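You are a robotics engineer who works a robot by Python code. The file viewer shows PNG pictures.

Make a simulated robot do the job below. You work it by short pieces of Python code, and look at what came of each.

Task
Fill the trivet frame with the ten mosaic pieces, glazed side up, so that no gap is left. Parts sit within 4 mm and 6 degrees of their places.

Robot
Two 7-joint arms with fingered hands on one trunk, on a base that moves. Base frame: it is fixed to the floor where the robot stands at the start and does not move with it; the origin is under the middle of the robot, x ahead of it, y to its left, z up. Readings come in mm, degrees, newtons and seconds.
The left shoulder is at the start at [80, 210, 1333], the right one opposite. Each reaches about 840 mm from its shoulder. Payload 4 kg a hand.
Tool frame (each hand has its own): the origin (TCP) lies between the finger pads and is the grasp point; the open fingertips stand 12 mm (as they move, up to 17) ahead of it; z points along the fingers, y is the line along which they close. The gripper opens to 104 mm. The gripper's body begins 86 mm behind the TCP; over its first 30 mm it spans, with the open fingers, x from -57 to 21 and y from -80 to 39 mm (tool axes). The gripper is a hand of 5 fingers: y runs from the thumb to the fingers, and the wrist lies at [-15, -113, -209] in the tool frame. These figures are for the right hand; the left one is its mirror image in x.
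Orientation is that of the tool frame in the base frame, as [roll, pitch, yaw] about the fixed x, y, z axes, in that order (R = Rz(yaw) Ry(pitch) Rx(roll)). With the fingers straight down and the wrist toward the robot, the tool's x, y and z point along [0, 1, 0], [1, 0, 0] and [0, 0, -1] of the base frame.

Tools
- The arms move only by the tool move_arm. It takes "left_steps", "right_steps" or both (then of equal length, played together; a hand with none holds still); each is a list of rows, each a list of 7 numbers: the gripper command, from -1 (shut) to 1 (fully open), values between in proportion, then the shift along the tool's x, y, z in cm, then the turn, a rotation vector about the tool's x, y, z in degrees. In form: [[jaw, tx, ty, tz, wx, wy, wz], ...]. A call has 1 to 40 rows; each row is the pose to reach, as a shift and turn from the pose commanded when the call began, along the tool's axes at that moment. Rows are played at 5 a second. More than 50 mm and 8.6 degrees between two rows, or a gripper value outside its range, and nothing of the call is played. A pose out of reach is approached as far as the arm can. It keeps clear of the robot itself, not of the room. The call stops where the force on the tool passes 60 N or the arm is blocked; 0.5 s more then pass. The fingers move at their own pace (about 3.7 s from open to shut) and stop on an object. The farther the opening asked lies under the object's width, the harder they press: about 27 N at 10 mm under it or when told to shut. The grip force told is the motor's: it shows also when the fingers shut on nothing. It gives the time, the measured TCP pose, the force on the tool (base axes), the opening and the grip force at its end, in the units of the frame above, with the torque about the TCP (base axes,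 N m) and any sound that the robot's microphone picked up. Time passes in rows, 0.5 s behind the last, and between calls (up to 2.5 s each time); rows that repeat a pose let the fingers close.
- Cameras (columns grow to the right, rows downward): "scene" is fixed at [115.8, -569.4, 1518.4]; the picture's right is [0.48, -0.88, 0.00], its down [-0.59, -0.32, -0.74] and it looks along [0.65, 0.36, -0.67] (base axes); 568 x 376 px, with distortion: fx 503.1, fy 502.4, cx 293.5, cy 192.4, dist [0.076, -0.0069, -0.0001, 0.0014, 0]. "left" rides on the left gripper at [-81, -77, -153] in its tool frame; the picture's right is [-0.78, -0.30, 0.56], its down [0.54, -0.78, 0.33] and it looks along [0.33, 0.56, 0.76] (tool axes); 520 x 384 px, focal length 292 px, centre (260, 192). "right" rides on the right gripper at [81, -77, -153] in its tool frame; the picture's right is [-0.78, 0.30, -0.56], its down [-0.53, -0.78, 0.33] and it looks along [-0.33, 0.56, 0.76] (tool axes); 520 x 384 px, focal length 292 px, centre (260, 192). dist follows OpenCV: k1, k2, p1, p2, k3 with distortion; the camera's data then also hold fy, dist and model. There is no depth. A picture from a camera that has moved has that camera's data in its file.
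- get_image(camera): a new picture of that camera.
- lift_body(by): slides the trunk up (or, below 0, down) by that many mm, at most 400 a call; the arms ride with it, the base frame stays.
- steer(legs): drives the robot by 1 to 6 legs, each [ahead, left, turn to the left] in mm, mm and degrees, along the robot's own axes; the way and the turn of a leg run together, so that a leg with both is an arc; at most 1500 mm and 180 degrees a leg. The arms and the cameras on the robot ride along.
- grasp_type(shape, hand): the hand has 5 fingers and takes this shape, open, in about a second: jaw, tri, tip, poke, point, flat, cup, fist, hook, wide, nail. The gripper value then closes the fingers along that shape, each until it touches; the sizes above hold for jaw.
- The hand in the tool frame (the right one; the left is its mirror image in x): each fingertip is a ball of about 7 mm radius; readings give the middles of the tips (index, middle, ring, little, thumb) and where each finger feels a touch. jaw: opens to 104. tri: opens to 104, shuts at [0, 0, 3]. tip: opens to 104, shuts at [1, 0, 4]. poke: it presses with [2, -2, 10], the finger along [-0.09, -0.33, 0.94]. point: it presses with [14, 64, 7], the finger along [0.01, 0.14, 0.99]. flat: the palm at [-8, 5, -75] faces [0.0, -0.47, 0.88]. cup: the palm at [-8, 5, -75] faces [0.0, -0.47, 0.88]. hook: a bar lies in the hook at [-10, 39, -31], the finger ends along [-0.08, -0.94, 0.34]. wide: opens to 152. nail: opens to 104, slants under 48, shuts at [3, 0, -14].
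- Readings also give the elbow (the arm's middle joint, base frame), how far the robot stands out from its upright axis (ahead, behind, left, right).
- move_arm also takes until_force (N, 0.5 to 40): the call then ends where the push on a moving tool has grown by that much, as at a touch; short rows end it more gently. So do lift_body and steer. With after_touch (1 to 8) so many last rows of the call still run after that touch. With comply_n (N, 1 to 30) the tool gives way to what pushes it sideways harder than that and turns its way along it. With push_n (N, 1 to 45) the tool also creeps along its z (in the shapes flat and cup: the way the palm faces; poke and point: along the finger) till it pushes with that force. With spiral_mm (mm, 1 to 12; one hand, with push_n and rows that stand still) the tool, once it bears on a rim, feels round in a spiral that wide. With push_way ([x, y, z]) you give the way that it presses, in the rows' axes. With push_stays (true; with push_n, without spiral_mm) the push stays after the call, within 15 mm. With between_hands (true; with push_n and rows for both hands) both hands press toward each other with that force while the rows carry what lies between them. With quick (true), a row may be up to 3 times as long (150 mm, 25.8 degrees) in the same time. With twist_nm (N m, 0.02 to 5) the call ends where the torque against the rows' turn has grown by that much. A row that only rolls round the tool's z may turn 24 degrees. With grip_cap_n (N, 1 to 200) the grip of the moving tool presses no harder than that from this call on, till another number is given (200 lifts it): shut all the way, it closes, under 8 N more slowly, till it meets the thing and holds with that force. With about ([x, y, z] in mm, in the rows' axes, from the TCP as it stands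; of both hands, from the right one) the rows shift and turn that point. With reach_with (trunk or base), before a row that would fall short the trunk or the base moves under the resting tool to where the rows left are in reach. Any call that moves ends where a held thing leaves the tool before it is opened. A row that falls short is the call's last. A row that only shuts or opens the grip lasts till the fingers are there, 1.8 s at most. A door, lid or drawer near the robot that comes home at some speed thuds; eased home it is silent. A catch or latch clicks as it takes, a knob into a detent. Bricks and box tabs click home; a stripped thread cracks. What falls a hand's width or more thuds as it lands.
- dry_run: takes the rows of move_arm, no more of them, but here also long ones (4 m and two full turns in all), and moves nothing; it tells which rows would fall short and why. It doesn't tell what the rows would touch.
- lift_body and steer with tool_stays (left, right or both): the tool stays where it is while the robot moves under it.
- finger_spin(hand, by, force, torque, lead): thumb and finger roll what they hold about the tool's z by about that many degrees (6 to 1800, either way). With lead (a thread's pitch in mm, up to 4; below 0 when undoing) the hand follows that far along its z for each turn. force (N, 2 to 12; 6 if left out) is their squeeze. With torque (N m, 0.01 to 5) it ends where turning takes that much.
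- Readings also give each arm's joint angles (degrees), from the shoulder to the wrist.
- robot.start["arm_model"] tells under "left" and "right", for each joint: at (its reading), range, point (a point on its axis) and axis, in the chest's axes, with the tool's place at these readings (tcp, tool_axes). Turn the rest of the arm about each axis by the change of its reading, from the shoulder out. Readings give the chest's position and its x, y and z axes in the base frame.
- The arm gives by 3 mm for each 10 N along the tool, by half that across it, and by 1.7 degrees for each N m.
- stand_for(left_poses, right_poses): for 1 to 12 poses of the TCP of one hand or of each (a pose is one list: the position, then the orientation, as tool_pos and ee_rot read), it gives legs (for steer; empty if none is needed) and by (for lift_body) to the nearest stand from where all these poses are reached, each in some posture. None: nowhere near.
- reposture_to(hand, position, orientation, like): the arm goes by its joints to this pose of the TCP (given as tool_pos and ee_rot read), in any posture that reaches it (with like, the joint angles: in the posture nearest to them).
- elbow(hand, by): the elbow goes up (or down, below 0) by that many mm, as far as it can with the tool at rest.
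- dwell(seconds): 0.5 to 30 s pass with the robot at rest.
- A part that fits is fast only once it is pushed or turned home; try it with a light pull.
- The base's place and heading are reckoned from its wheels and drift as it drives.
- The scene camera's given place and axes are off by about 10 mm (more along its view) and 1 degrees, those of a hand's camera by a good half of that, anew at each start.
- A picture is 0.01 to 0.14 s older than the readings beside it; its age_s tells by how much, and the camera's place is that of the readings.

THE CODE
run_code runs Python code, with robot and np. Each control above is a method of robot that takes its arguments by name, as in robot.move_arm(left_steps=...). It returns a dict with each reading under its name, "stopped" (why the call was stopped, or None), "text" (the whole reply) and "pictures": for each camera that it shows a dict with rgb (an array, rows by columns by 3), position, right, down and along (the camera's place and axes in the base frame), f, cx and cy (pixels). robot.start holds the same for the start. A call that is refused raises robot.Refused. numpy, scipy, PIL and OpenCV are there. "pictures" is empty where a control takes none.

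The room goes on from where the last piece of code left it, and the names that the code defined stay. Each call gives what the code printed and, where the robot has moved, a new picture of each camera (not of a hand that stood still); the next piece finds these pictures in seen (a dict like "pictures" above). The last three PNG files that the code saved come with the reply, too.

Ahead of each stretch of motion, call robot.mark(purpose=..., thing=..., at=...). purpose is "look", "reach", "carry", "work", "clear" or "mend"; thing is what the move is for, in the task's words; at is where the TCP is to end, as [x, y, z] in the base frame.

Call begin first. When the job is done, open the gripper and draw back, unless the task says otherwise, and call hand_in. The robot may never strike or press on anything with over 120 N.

Request:
begin()

```text
The code runs in /workdir/runs/start0.
clock: 0.0
left_tool_pos: [519.3, 31.9, 1043.0]
left_ee_rot: [-180.0, 0.0, 90.1]
left_wrist_force: [0.3, -0.1, -0.4]
left_ft_torque: [0.01, 0.02, 0.02]
left_width: 103.7
left_grip_force: 0.1
left_shape: jaw
left_fingertips: [[-5.6, 57.5, 3.4], [11.4, 59.0, 3.6], [27.7, 60.4, -0.1], [43.0, 56.5, -18.6], [0.2, -59.2, 1.8]]
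left_joint angles: [-20.4, 29.7, -8.0, 96.2, -12.8, -92.3, 24.2]
left_elbow: [202.6, 167.1, 1063.7]
right_tool_pos: [353.3, -344.8, 1089.2]
right_ee_rot: [-180.0, -0.1, 89.9]
right_wrist_force: [0.4, 0.1, 0.6]
right_ft_torque: [-0.03, 0.02, 0.03]
right_width: 103.6
right_grip_force: 0.1
right_shape: jaw
right_fingertips: [[6.0, 57.9, 2.1], [-11.7, 58.8, 3.8], [-28.4, 59.4, 0.8], [-42.8, 57.3, -18.9], [-0.2, -59.5, 2.7]]
right_joint angles: [40.7, 16.6, 3.1, 129.6, 26.5, -115.2, -25.8]
right_elbow: [131.1, -252.1, 1038.0]
trunk travel left (down, up): [-708.0, 132.0]
robot x, y, heading: [3.1, 0.7, -0.2]
stands out: [596.0, 270.0, 292.0, 408.0]
chest position: [3.1, -0.6, 1332.3]
chest axes: [[1.0, 0.0, -0.002], [0.0, 1.0, 0.0008], [0.002, -0.0008, 1.0]]
at 0 s; pictures: scene, right, left
```

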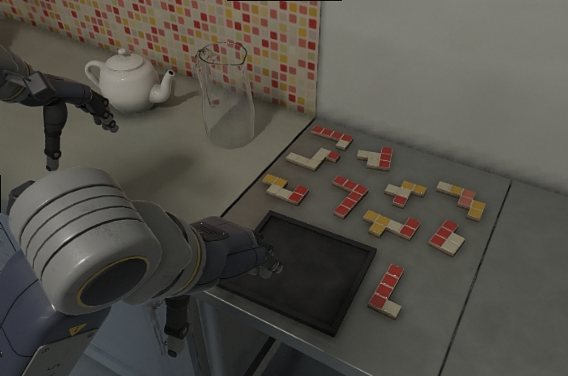

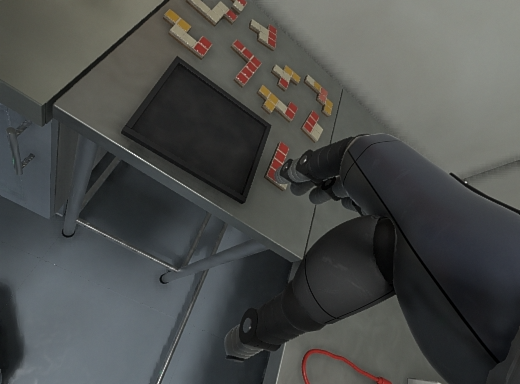

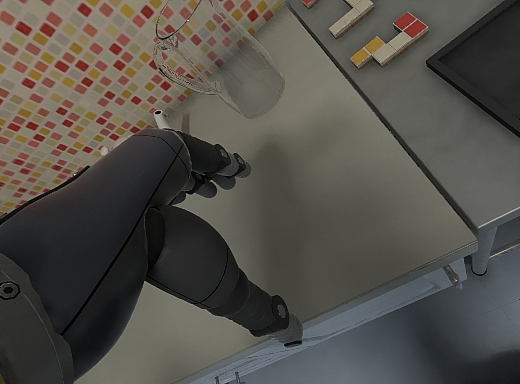

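```python
import cv2, json
from PIL import Image
S=robot.start
print(S.keys())
for k,v in S['pictures'].items():
    print(k,{a:(b if a!='rgb' else b.shape) for a,b in v.items()})
print(S['arm_model'])
def save(name,img,sc=1,interp=cv2.INTER_CUBIC):
    if sc!=1: img=cv2.resize(img,None,fx=sc,fy=sc,interpolation=interp)
    Image.fromarray(np.clip(img,0,255).astype(np.uint8)).save(name)
save('a.png',S['pictures']['scene']['rgb'][100:350,200:520],4)
save('b.png',S['pictures']['right']['rgb'][0:230,100:360],4)
import time
```

```text
dict_keys(['stopped', 'text', 'clock', 'left_tool_pos', 'left_ee_rot', 'left_wrist_force', 'left_ft_torque', 'left_width', 'left_grip_force', 'left_shape', 'left_fingertips', 'left_joint angles', 'left_elbow', 'right_tool_pos', 'right_ee_rot', 'right_wrist_force', 'right_ft_torque', 'right_width', 'right_grip_force', 'right_shape', 'right_fingertips', 'right_joint angles', 'right_elbow', 'trunk travel left (down, up)', 'robot x, y, heading', 'stands out', 'chest position', 'chest axes', 'pictures', 'arm_model'])
scene {'position': array([ 115.8, -569.4, 1518.4]), 'right': array([ 0.4829, -0.8756,  0.    ]), 'down': array([-0.5874, -0.324 , -0.7416]), 'along': array([ 0.6494,  0.3582, -0.6708]), 'f': 503.1, 'cx': 293.5, 'cy': 192.4, 'fy': 502.4, 'dist': array([ 0.076 , -0.0069, -0.0001,  0.0014,  0.    ]), 'model': 'radial', 'age_s': 0.035, 'rgb': (376, 568, 3)}
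right {'position': array([ 276.4, -264.6, 1242.7]), 'right': array([ 0.2966, -0.7765,  0.5559]), 'down': array([-0.7777, -0.5342, -0.3313]), 'along': array([ 0.5543, -0.3341, -0.7624]), 'f': 291.8, 'cx': 260.0, 'cy': 192.0, 'age_s': 0.052, 'rgb': (384, 520, 3)}
left {'position': array([ 443.2,  -48.6, 1194.6]), 'right': array([-0.2971, -0.7746, -0.5584]), 'down': array([-0.7762,  0.5365, -0.3312]), 'along': array([ 0.5561,  0.3349, -0.7607]), 'f': 291.8, 'cx': 260.0, 'cy': 192.0, 'age_s': 0.043, 'rgb': (384, 520, 3)}
{'left': {'at': [-20.41, 29.67, -8.0, 96.21, -12.81, -92.29, 24.18], 'range': [[-107.0, 107.0], [-66.0, 124.0], [-147.0, 147.0], [2.0, 147.0], [-164.0, 164.0], [-115.0, 115.0], [-172.0, 172.0]], 'point': [[77.1, 211.1, 70.1], [77.3, 211.0, 0.1], [119.2, 195.4, -78.0], [201.8, 167.6, -270.1], [258.3, 132.8, -197.9], [401.6, 49.4, -79.0], [443.9, 49.3, -134.8]], 'axis': [[-0.002, 0.0008, 1.0], [-0.3488, -0.9372, 0.0], [-0.4656, 0.1733, 0.8678], [-0.4586, -0.886, -0.0691], [-0.7021, 0.4089, -0.583], [-0.3264, -0.9124, -0.2468], [-0.6042, 0.0006, 0.7968]], 'slides': [False, False, False, False, False, False, False], 'tcp': [515.7, 34.2, -287.9], 'tool_axes': [[0.0, 1.0, -0.0008], [1.0, 0.0, 0.003], [0.003, -0.0008, -1.0]]}, 'right': {'at': [40.71, 16.59, 3.1, 129.62, 26.5, -115.21, -25.77], 'range': [[-107.0, 107.0], [-66.0, 124.0], [-147.0, 147.0], [2.0, 147.0], [-164.0, 164.0], [-115.0, 115.0], [-172.0, 172.0]], 'point': [[77.1, -208.9, 70.4], [77.3, -209.0, 0.4], [96.9, -225.8, -85.8], [129.0, -251.8, -292.7], [154.5, -278.1, -201.7], [234.4, -358.3, -32.0], [276.7, -358.3, -87.8]], 'axis': [[0.002, -0.0008, -1.0], [-0.6522, -0.7581, -0.0007], [0.2185, -0.187, -0.9578], [-0.6905, -0.7232, -0.0163], [0.3919, -0.3929, 0.8319], [-0.3466, -0.9006, -0.2621], [0.6041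, -0.0006, -0.7969]], 'slides': [False, False, False, False, False, False, False], 'tcp': [348.5, -343.4, -240.9], 'tool_axes': [[0.0002, 1.0, -0.0006], [1.0, -0.0002, 0.0029], [0.0029, -0.0006, -1.0]]}}
at 0 s; pictures: a.png, b.png
```

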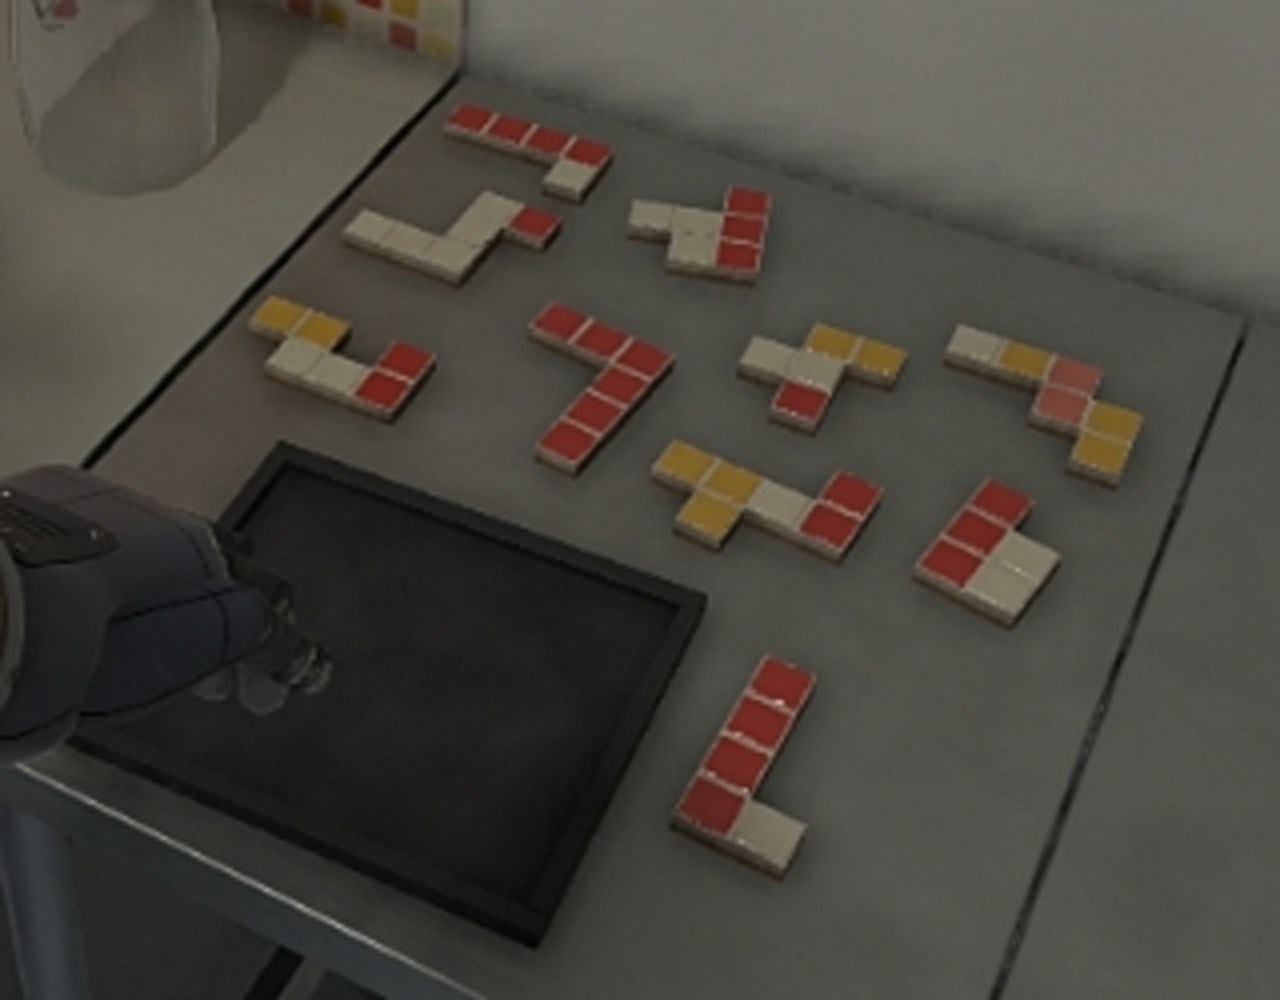

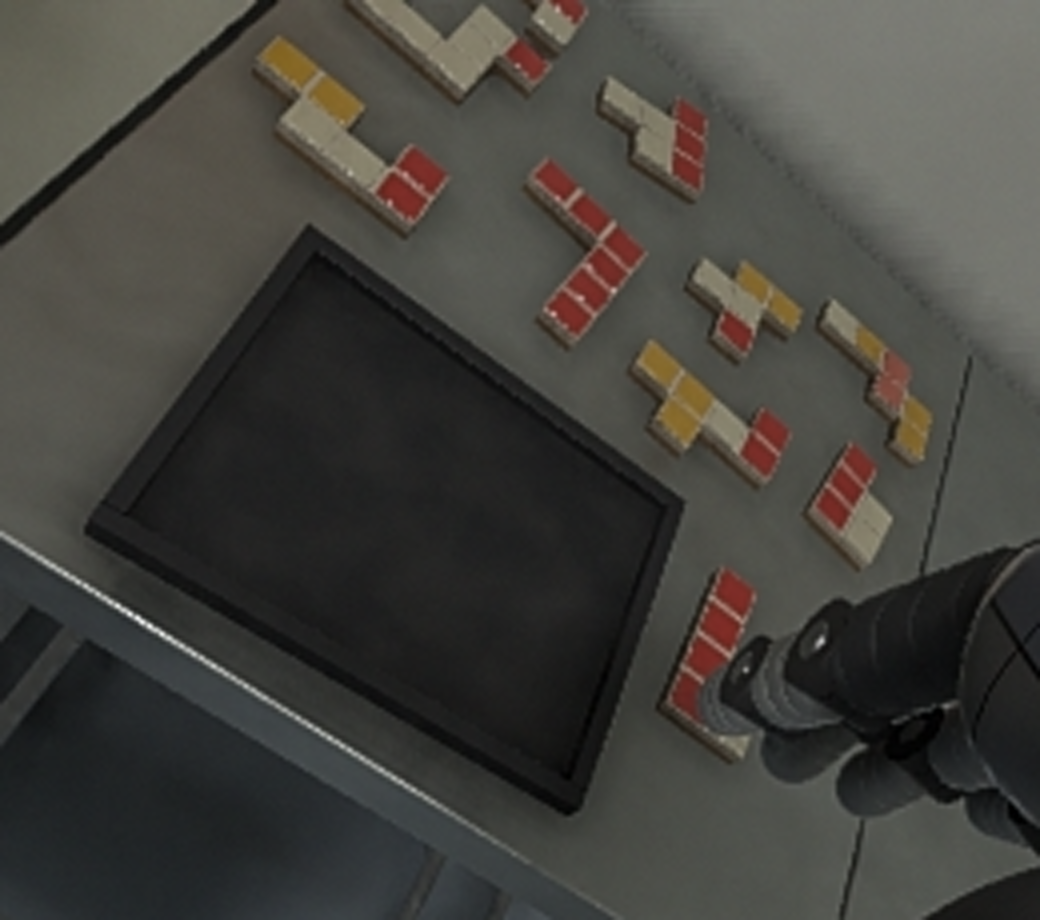

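```python
from scipy.spatial.transform import Rotation as Rot
from scipy.optimize import least_squares
np.set_printoptions(precision=2,suppress=True,linewidth=160)
def grab(cam,n=6):
    ims=[]
    for i in range(n):
        r=robot.get_image(camera=cam); p=r['pictures'][cam]; ims.append(p['rgb'].astype(np.float32))
    p=dict(p); p['rgb']=np.mean(ims,0); p['std']=np.std(ims,0).mean(); p['r']={k:v for k,v in r.items() if k!='pictures'}
    return p
P0={c:grab(c,8) for c in ['scene','right','left']}
print(P0['right']['r'])
print([P0[c]['std'] for c in P0])
def camR(p): return np.array([p['right'],p['down'],p['along']])
def proj(p,X):
    X=np.asarray(X,float); c=(X-p['position'])@camR(p).T
    x=c[...,0]/c[...,2]; y=c[...,1]/c[...,2]
    if 'dist' in p:
        k1,k2,p1,p2,k3=p['dist']; r2=x*x+y*y; q=1+k1*r2+k2*r2*r2+k3*r2**3
        x,y=x*q+2*p1*x*y+p2*(r2+2*x*x), y*q+p1*(r2+2*y*y)+2*p2*x*y
    return np.stack([p['f']*x+p['cx'],p.get('fy',p['f'])*y+p['cy']],-1)
def ray(p,uv):
    uv=np.asarray(uv,float).reshape(-1,2)
    K=np.array([[p['f'],0,p['cx']],[0,p.get('fy',p['f']),p['cy']],[0,0,1]])
    n=cv2.undistortPoints(uv.reshape(-1,1,2),K,np.array(p.get('dist',np.zeros(5)),float)).reshape(-1,2)
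    d=np.c_[n,np.ones(len(n))]@camR(p)
    return d/np.linalg.norm(d,axis=1,keepdims=True)
def onz(p,uv,z):
    d=ray(p,uv); return p['position']+d*((z-p['position'][2])/d[:,2])[:,None]
def tri(obs):
    A=np.zeros((3,3));b=np.zeros(3)
    for p,uv in obs:
        d=ray(p,uv)[0]; M=np.eye(3)-np.outer(d,d); A+=M; b+=M@p['position']
    X=np.linalg.solve(A,b); return X,[np.linalg.norm(proj(p,X)-uv) for p,uv in obs]
sc=lambda u,v:np.array([200+u/4,100+v/4]); rc=lambda u,v:np.array([100+u/4,v/4])
for a,b in [((281,442),(309,225)),((707,594),(686,500)),((540,935),(578,803)),((768,656),(723,567)),((675,357),(647,255)),((435,355),(449,177)),((990,478),(852,442)),((960,323),(832,299))]:
    print(tri([(P0['scene'],sc(*a)),(P0['right'],rc(*b))]))
```

```text
{'stopped': None, 'text': 'taken', 'taken': ''}
[np.float32(0.6904114), np.float32(3.1097422), np.float32(3.658408)]
(array([ 699.37, -196.78,  850.14]), [np.float64(1.3315603379418224), np.float64(1.5364222032326689)])
(array([ 713.24, -408.92,  846.93]), [np.float64(2.6371219590116373), np.float64(2.3413628754040094)])
(array([ 526.09, -417.66,  843.24]), [np.float64(3.9914627332414865), np.float64(3.4675518473436835)])
(array([ 698.26, -443.93,  840.61]), [np.float64(2.6869708112054704), np.float64(2.2764585493308025)])
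(array([ 857.82, -333.65,  841.34]), [np.float64(1.8607809140945801), np.float64(1.8277333736186934)])
(array([ 796.73, -228.76,  843.41]), [np.float64(1.1874524659751897), np.float64(1.3170845830624658)])
(array([ 853.7 , -495.52,  839.11]), [np.float64(2.6711627761860948), np.float64(2.1941758851827724)])
(array([ 955.3 , -450.21,  839.47]), [np.float64(2.064336623487017), np.float64(1.8082344114269093)])
at 0 s; pictures: none, as the robot has not moved
```

```python
def topview(p,z,x0,x1,y0,y1,s=2):
    # up = +x, left = +y
    xs=x1-(np.arange(int((x1-x0)*s))+.5)/s; ys=y1-(np.arange(int((y1-y0)*s))+.5)/s
    X,Y=np.meshgrid(xs,ys,indexing='ij')
    P=np.stack([X,Y,np.full_like(X,z)],-1)
    uv=proj(p,P).astype(np.float32)
    front=((P-p['position'])@p['along'])>10
    uv[~front]=-100
    return cv2.remap(p['rgb'].astype(np.float32),uv[...,0]-.5,uv[...,1]-.5,cv2.INTER_CUBIC)
def grid(img,x0,x1,y0,y1,s=2,step=50):
    img=np.ascontiguousarray(np.clip(img,0,255).astype(np.uint8))
    for x in range(int(np.ceil(x0/step)*step),int(x1)+1,step):
        r=int((x1-x)*s); cv2.line(img,(0,r),(12,r),(0,255,255),1); cv2.putText(img,str(x),(14,r+4),0,.4,(0,255,255))
        for y in range(int(np.ceil(y0/step)*step),int(y1)+1,step):
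            cv2.circle(img,(int((y1-y)*s),r),1,(0,255,255),-1)
    for y in range(int(np.ceil(y0/step)*step),int(y1)+1,step):
        c=int((y1-y)*s); cv2.line(img,(c,0),(c,12),(0,255,255),1); cv2.putText(img,str(y),(c-15,24),0,.4,(0,255,255))
    return img
B=(470,1050,-640,-60)
for c,n in [('scene','a'),('right','b'),('left','c')]:
    save(n+'.png',grid(topview(P0[c],841,*B)*1.6,*B))
```

```text
at 0 s; pictures: a.png, b.png, c.png
```

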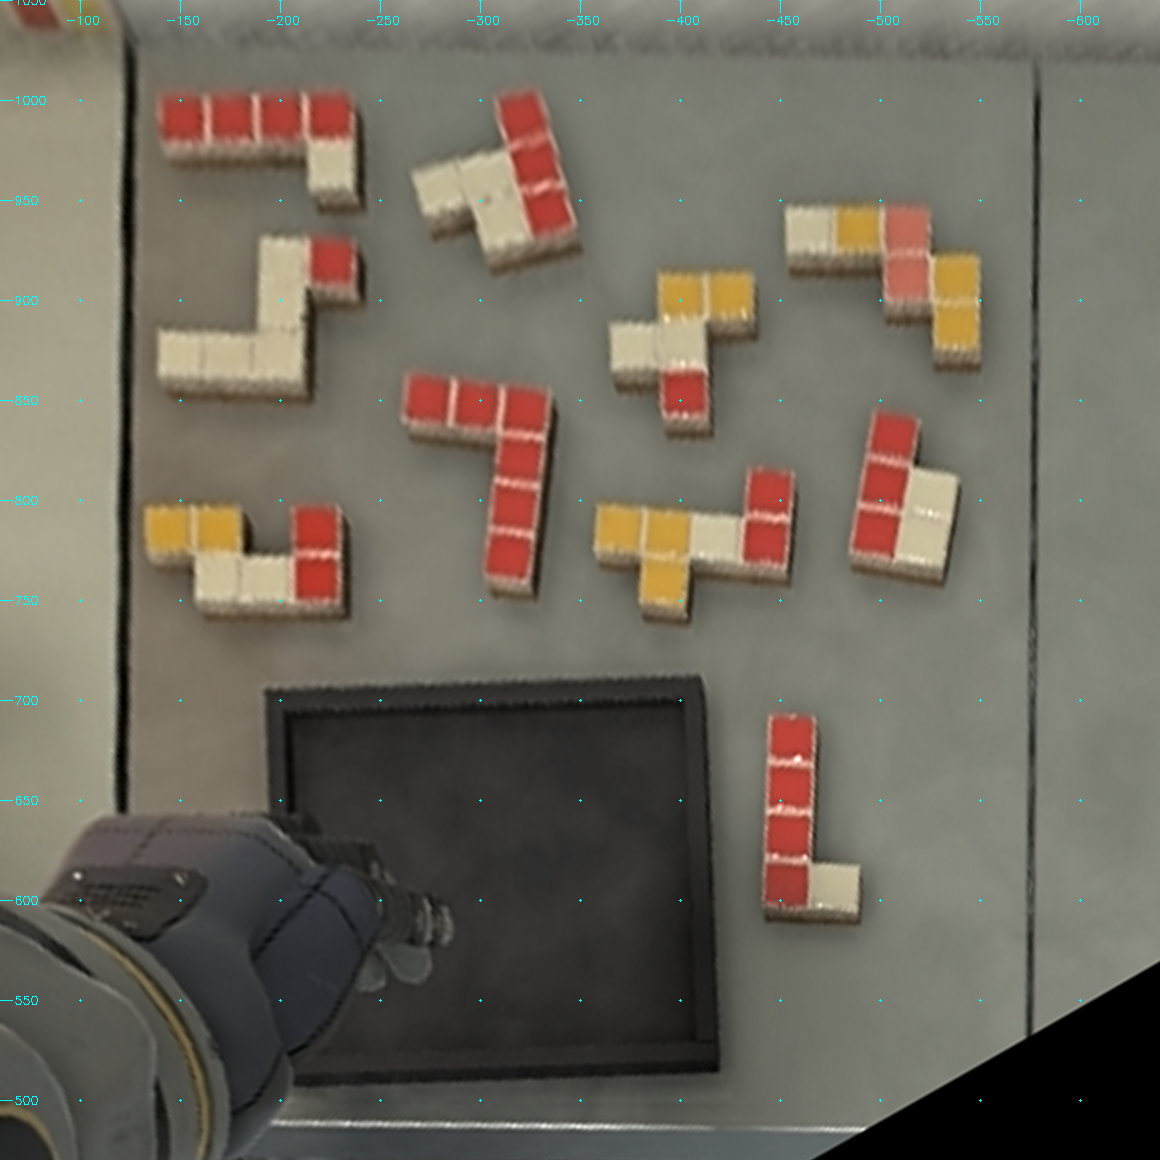

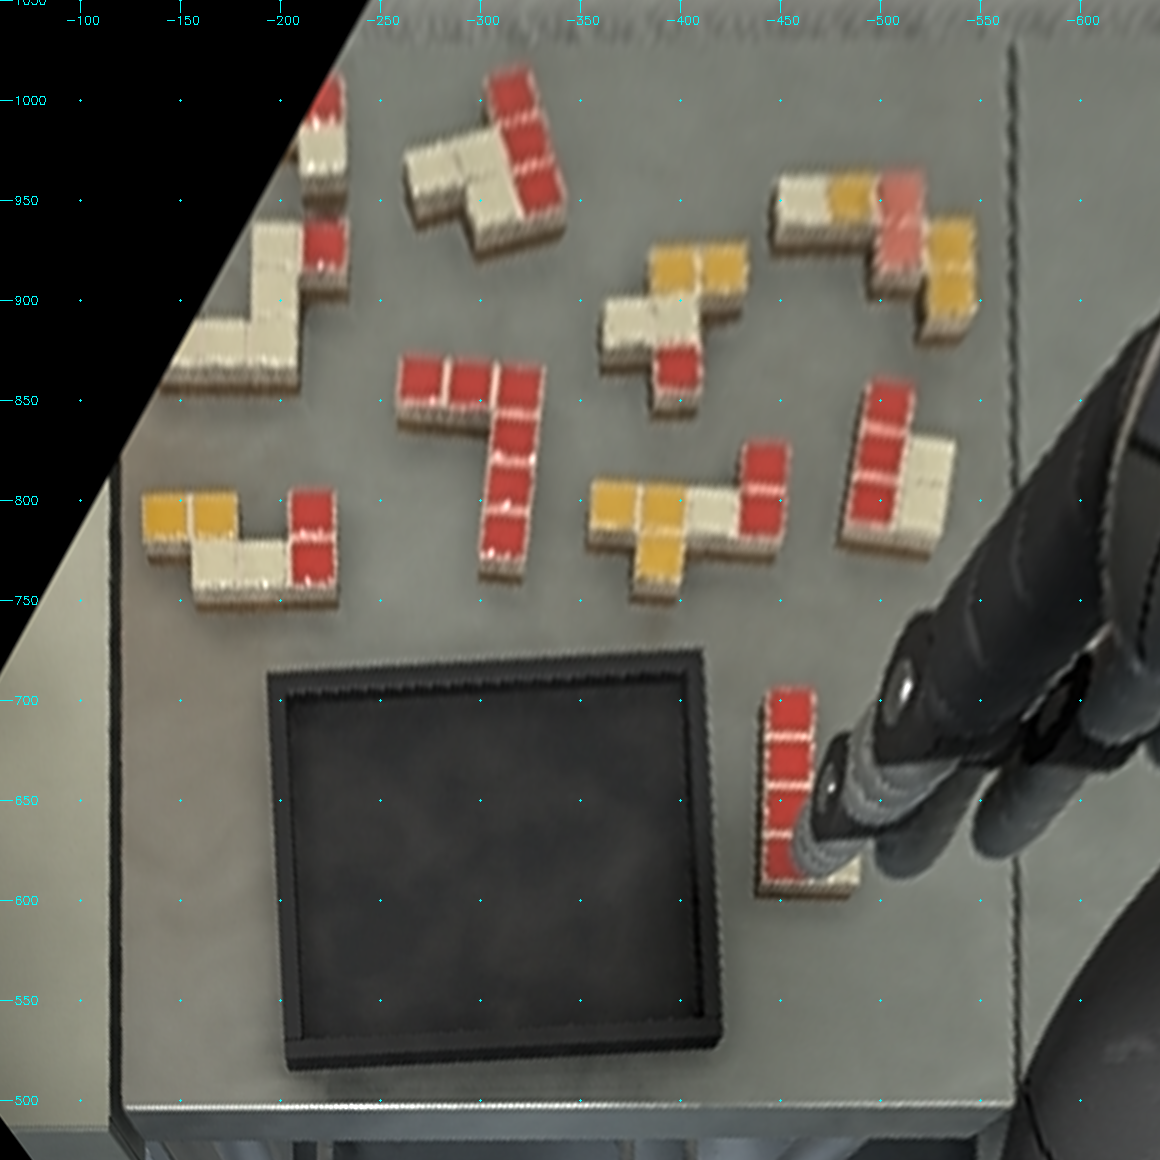

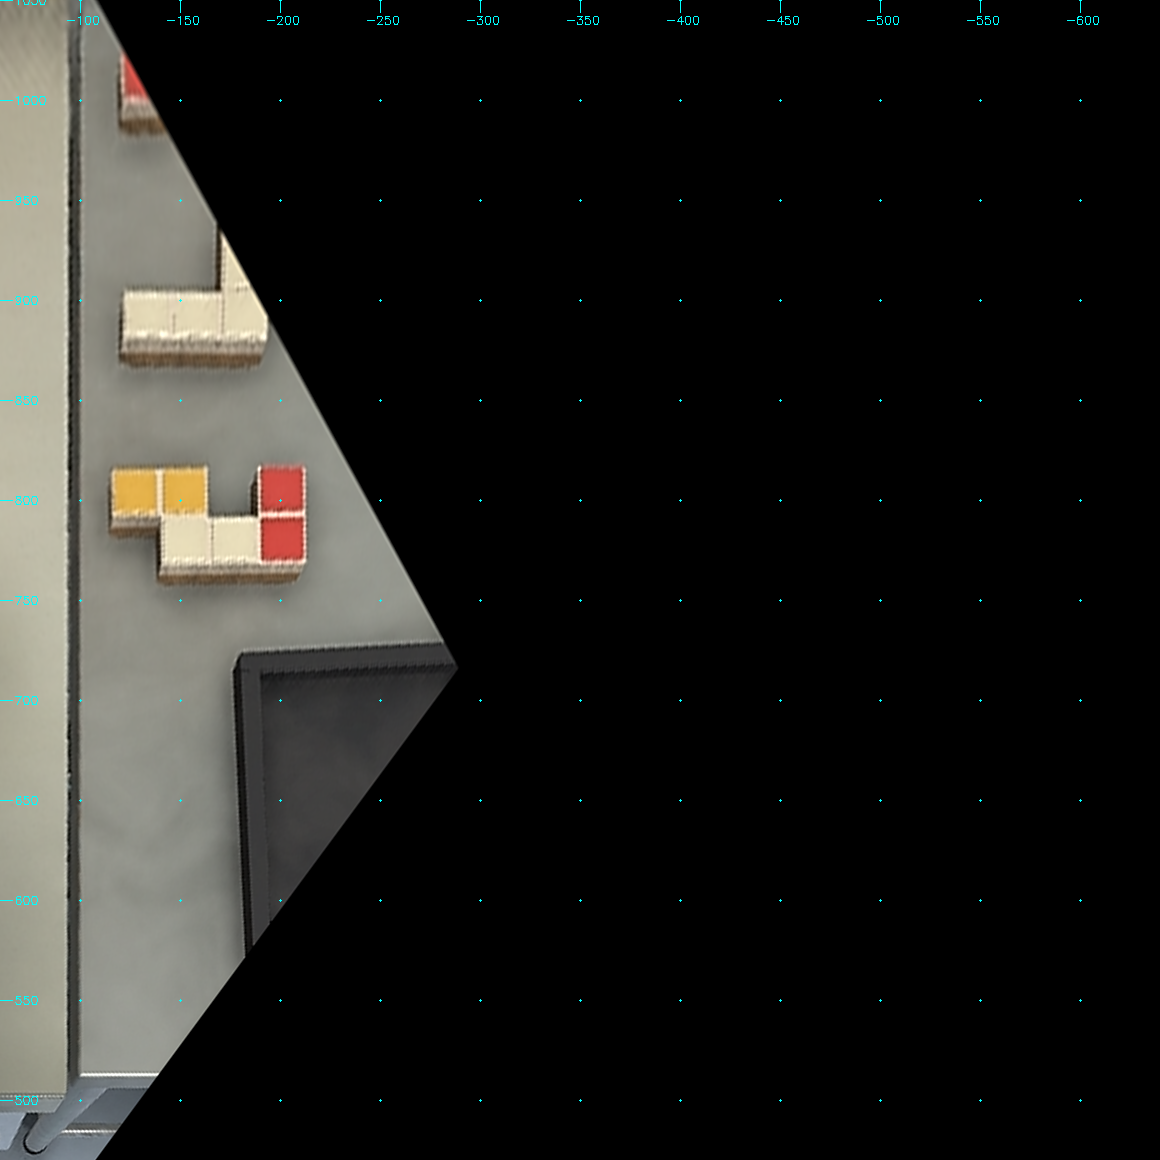

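```python
SH={'A':["RRRR","...W"],'B':["..R","WWR",".WR"],'C':["..WR","..W.","WWW."],'D':["YY.R",".WWR"],'E':["RRR","..R","..R","..R"],
'F':[".YY","WW.",".R."],'G':["WYP.","..PY","...Y"],'H':["...R","YYWR",".Y.."],'I':["R.","RW","RW"],'J':["R.","R.","R.","RW"]}
CELLS={k:[(r,c,ch) for r,row in enumerate(v) for c,ch in enumerate(row) if ch!='.'] for k,v in SH.items()}
NR,NC=7,8
def rotc(cells,k):
    # k*90 deg CCW seen from above
    out=[]
    for r,c,ch in cells:
        for _ in range(k%4): r,c=-c,r
        out.append((r,c,ch))
    return out
PL={}
for n,cs in CELLS.items():
    for k in range(4):
        rs=rotc(cs,k)
        for dr in range(-5,12):
            for dc in range(-5,12):
                q=[(r+dr,c+dc,ch) for r,c,ch in rs]
                if all(0<=r<NR and 0<=c<NC for r,c,_ in q):
                    m=sum(1<<(r*NC+c) for r,c,_ in q); first=min(r*NC+c for r,c,_ in q)
                    PL.setdefault(first,[]).append((n,k,dr,dc,m,q))
sols=[]
def rec(m,used,cur):
    if len(used)==10: sols.append(list(cur)); return
    i=0
    while m>>i&1: i+=1
    for p in PL.get(i,[]):
        if p[0] not in used and not m&p[4]:
            rec(m|p[4],used|{p[0]},cur+[p])
rec(0,frozenset(),[])
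print(len(sols))
def ring(r,c): return 'RWYP'[min(r,c,NR-1-r,NC-1-c)]
for i,s in enumerate(sols):
    g=[[' ']*NC for _ in range(NR)]; h=[[' ']*NC for _ in range(NR)]; ok=0
    for n,k,dr,dc,m,q in s:
        for r,c,ch in q: g[r][c]=n; h[r][c]=ch; ok+=ch==ring(r,c)
    print(i,ok,sorted((p[0],p[1]) for p in s))
    if ok==56:
        for a,b in zip(g,h): print(' '.join(a),'   ',' '.join(b))
```

```text
2
0 56 [('A', 0), ('B', 2), ('C', 1), ('D', 2), ('E', 0), ('F', 3), ('G', 1), ('H', 3), ('I', 2), ('J', 1)]
A A A A C E E E     R R R R R R R R
D D D A C C C E     R W W W W W W R
D F D D G G C E     R W Y Y Y Y W R
F F F G G H C E     R W Y P P Y W R
B B F G H H I I     R W Y Y Y Y W R
B B B G J H I I     R W W W W W W R
B J J J J H H I     R R R R R R R R
1 56 [('A', 2), ('B', 0), ('C', 3), ('D', 0), ('E', 2), ('F', 1), ('G', 3), ('H', 1), ('I', 0), ('J', 3)]
I H H J J J J B     R R R R R R R R
I I H J G B B B     R W W W W W W R
I I H H G F B B     R W Y Y Y Y W R
E C H G G F F F     R W Y P P Y W R
E C G G D D F D     R W Y Y Y Y W R
E C C C A D D D     R W W W W W W R
E E E C A A A A     R R R R R R R R
at 0 s; pictures: none, as the robot has not moved
```

```python
save('a.png',P0['left']['rgb'][0:140,320:520]*1.5,6)
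save('b.png',np.clip(P0['right']['rgb'][45:215,110:300]/255*2.2,0,1)**0.8*255,6)
save('c.png',np.clip(P0['scene']['rgb'][195:345,210:420]/255*2.5,0,1)**0.8*255,6)
```

```text
at 0 s; pictures: a.png, b.png, c.png
```

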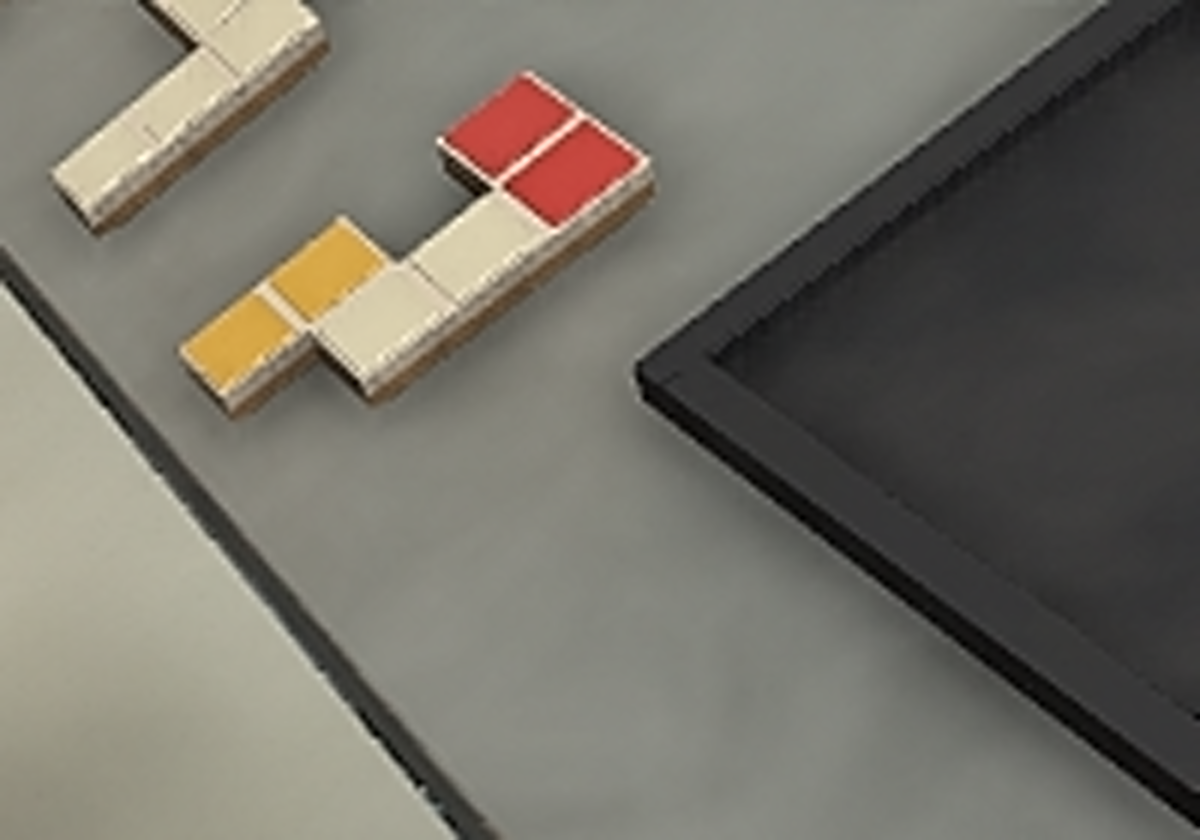

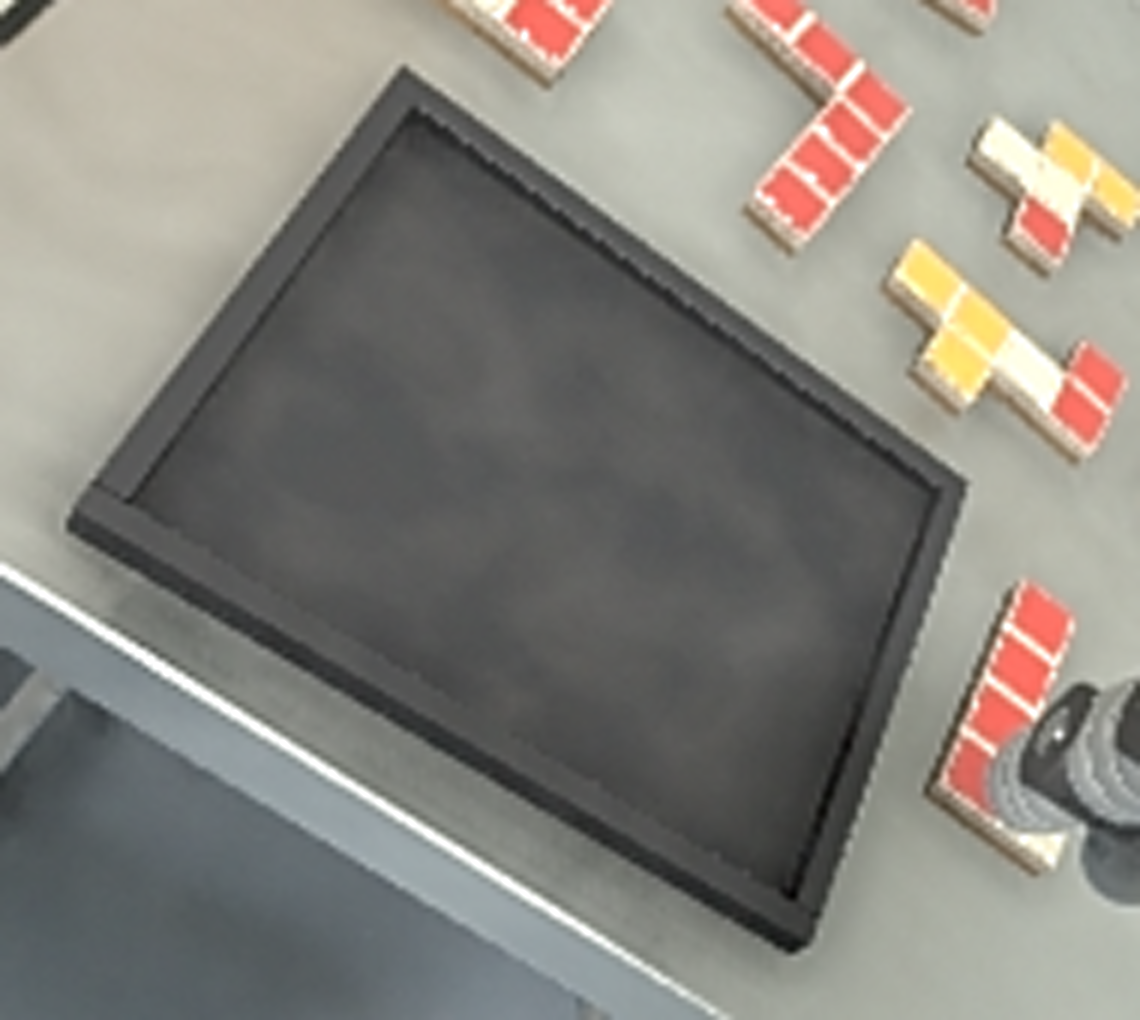

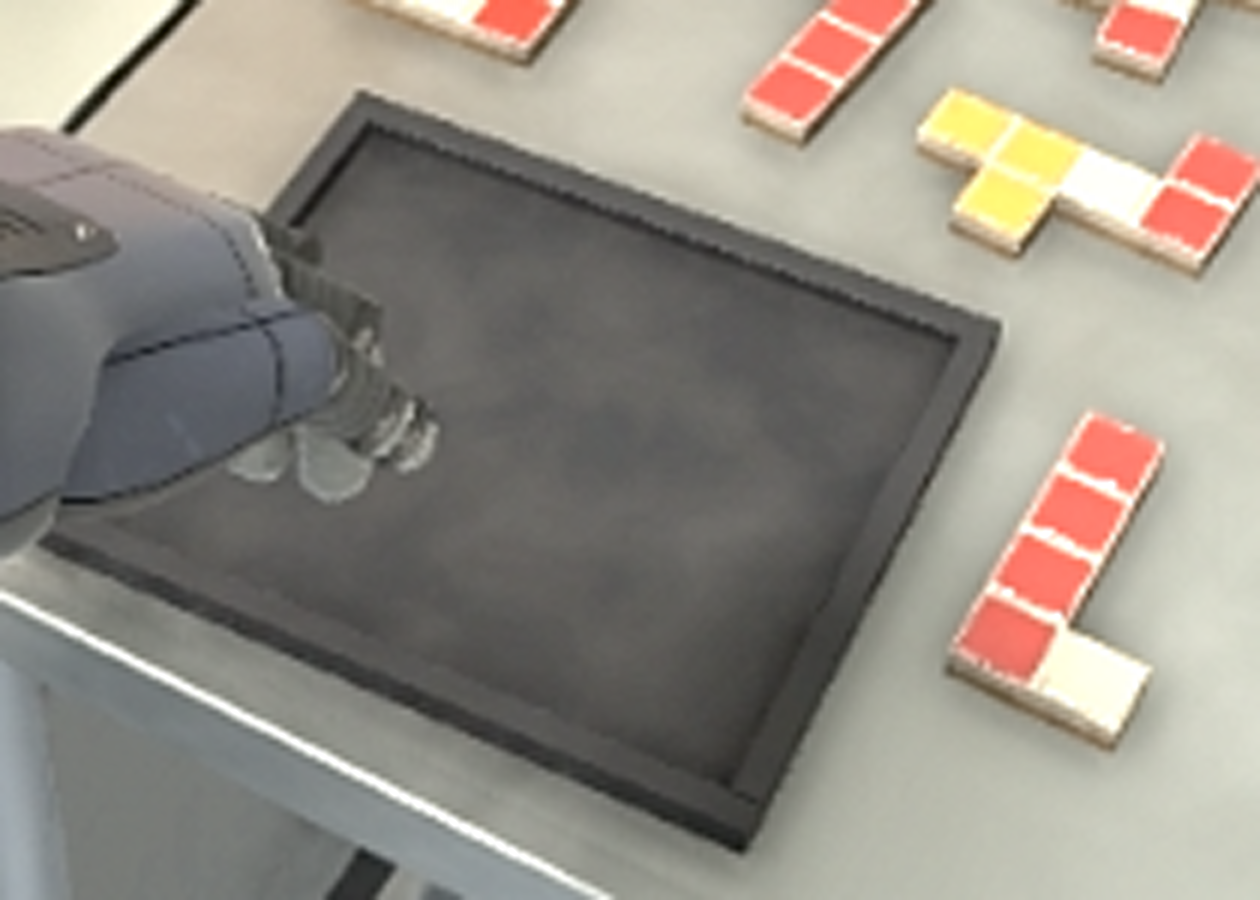

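```python
def Rtool(yaw,tilt=0): # tilt about the tool's y
    return (Rot.from_euler('xyz',[180,0,yaw],degrees=True)*Rot.from_euler('y',tilt,degrees=True)).as_matrix()
def eul(R): return Rot.from_matrix(R).as_euler('xyz',degrees=True)
def pose(p,yaw,tilt=0): return [float(v) for v in list(p)+list(eul(Rtool(yaw,tilt)))]
for ps in ([pose([990,-200,843],90)],[pose([990,-200,843],90),pose([935,-500,843],90),pose([560,-300,850],90)],[pose([960,-310,843],180)],[pose([960,-310,843],13)]):
    r=robot.stand_for(right_poses=ps); print({k:v for k,v in r.items() if k!='pictures'})
B=(-200,1200,-900,500)
save('a.png',grid(topview(P0['right'],830,*B,s=.8)*1.6,*B,s=.8,step=100))
save('b.png',grid(topview(P0['right'],0,*B,s=.8)*1.9,*B,s=.8,step=100))
save('c.png',np.vstack([P0['right']['rgb'],P0['left']['rgb']])*1.8,2)
```

```text
{'stopped': None, 'text': 'legs: [[225.0, -75.0, 0.0], [0.0, 0.0, 30.0]]\nby: -200.0', 'legs': [[225.0, -75.0, 0.0], [0.0, 0.0, 30.0]], 'by': -200.0}
{'stopped': None, 'text': 'legs: [[225.0, -225.0, 0.0], [0.0, 0.0, 60.0]]\nby: -100.0', 'legs': [[225.0, -225.0, 0.0], [0.0, 0.0, 60.0]], 'by': -100.0}
{'stopped': None, 'text': 'legs: [[225.0, -300.0, 0.0], [0.0, 0.0, 60.0]]\nby: -300.0', 'legs': [[225.0, -300.0, 0.0], [0.0, 0.0, 60.0]], 'by': -300.0}
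{'stopped': None, 'text': 'legs: [[225.0, -150.0, 0.0], [0.0, 0.0, 60.0]]\nby: -200.0', 'legs': [[225.0, -150.0, 0.0], [0.0, 0.0, 60.0]], 'by': -200.0}
at 0 s; pictures: scene, a.png, b.png, c.png
```

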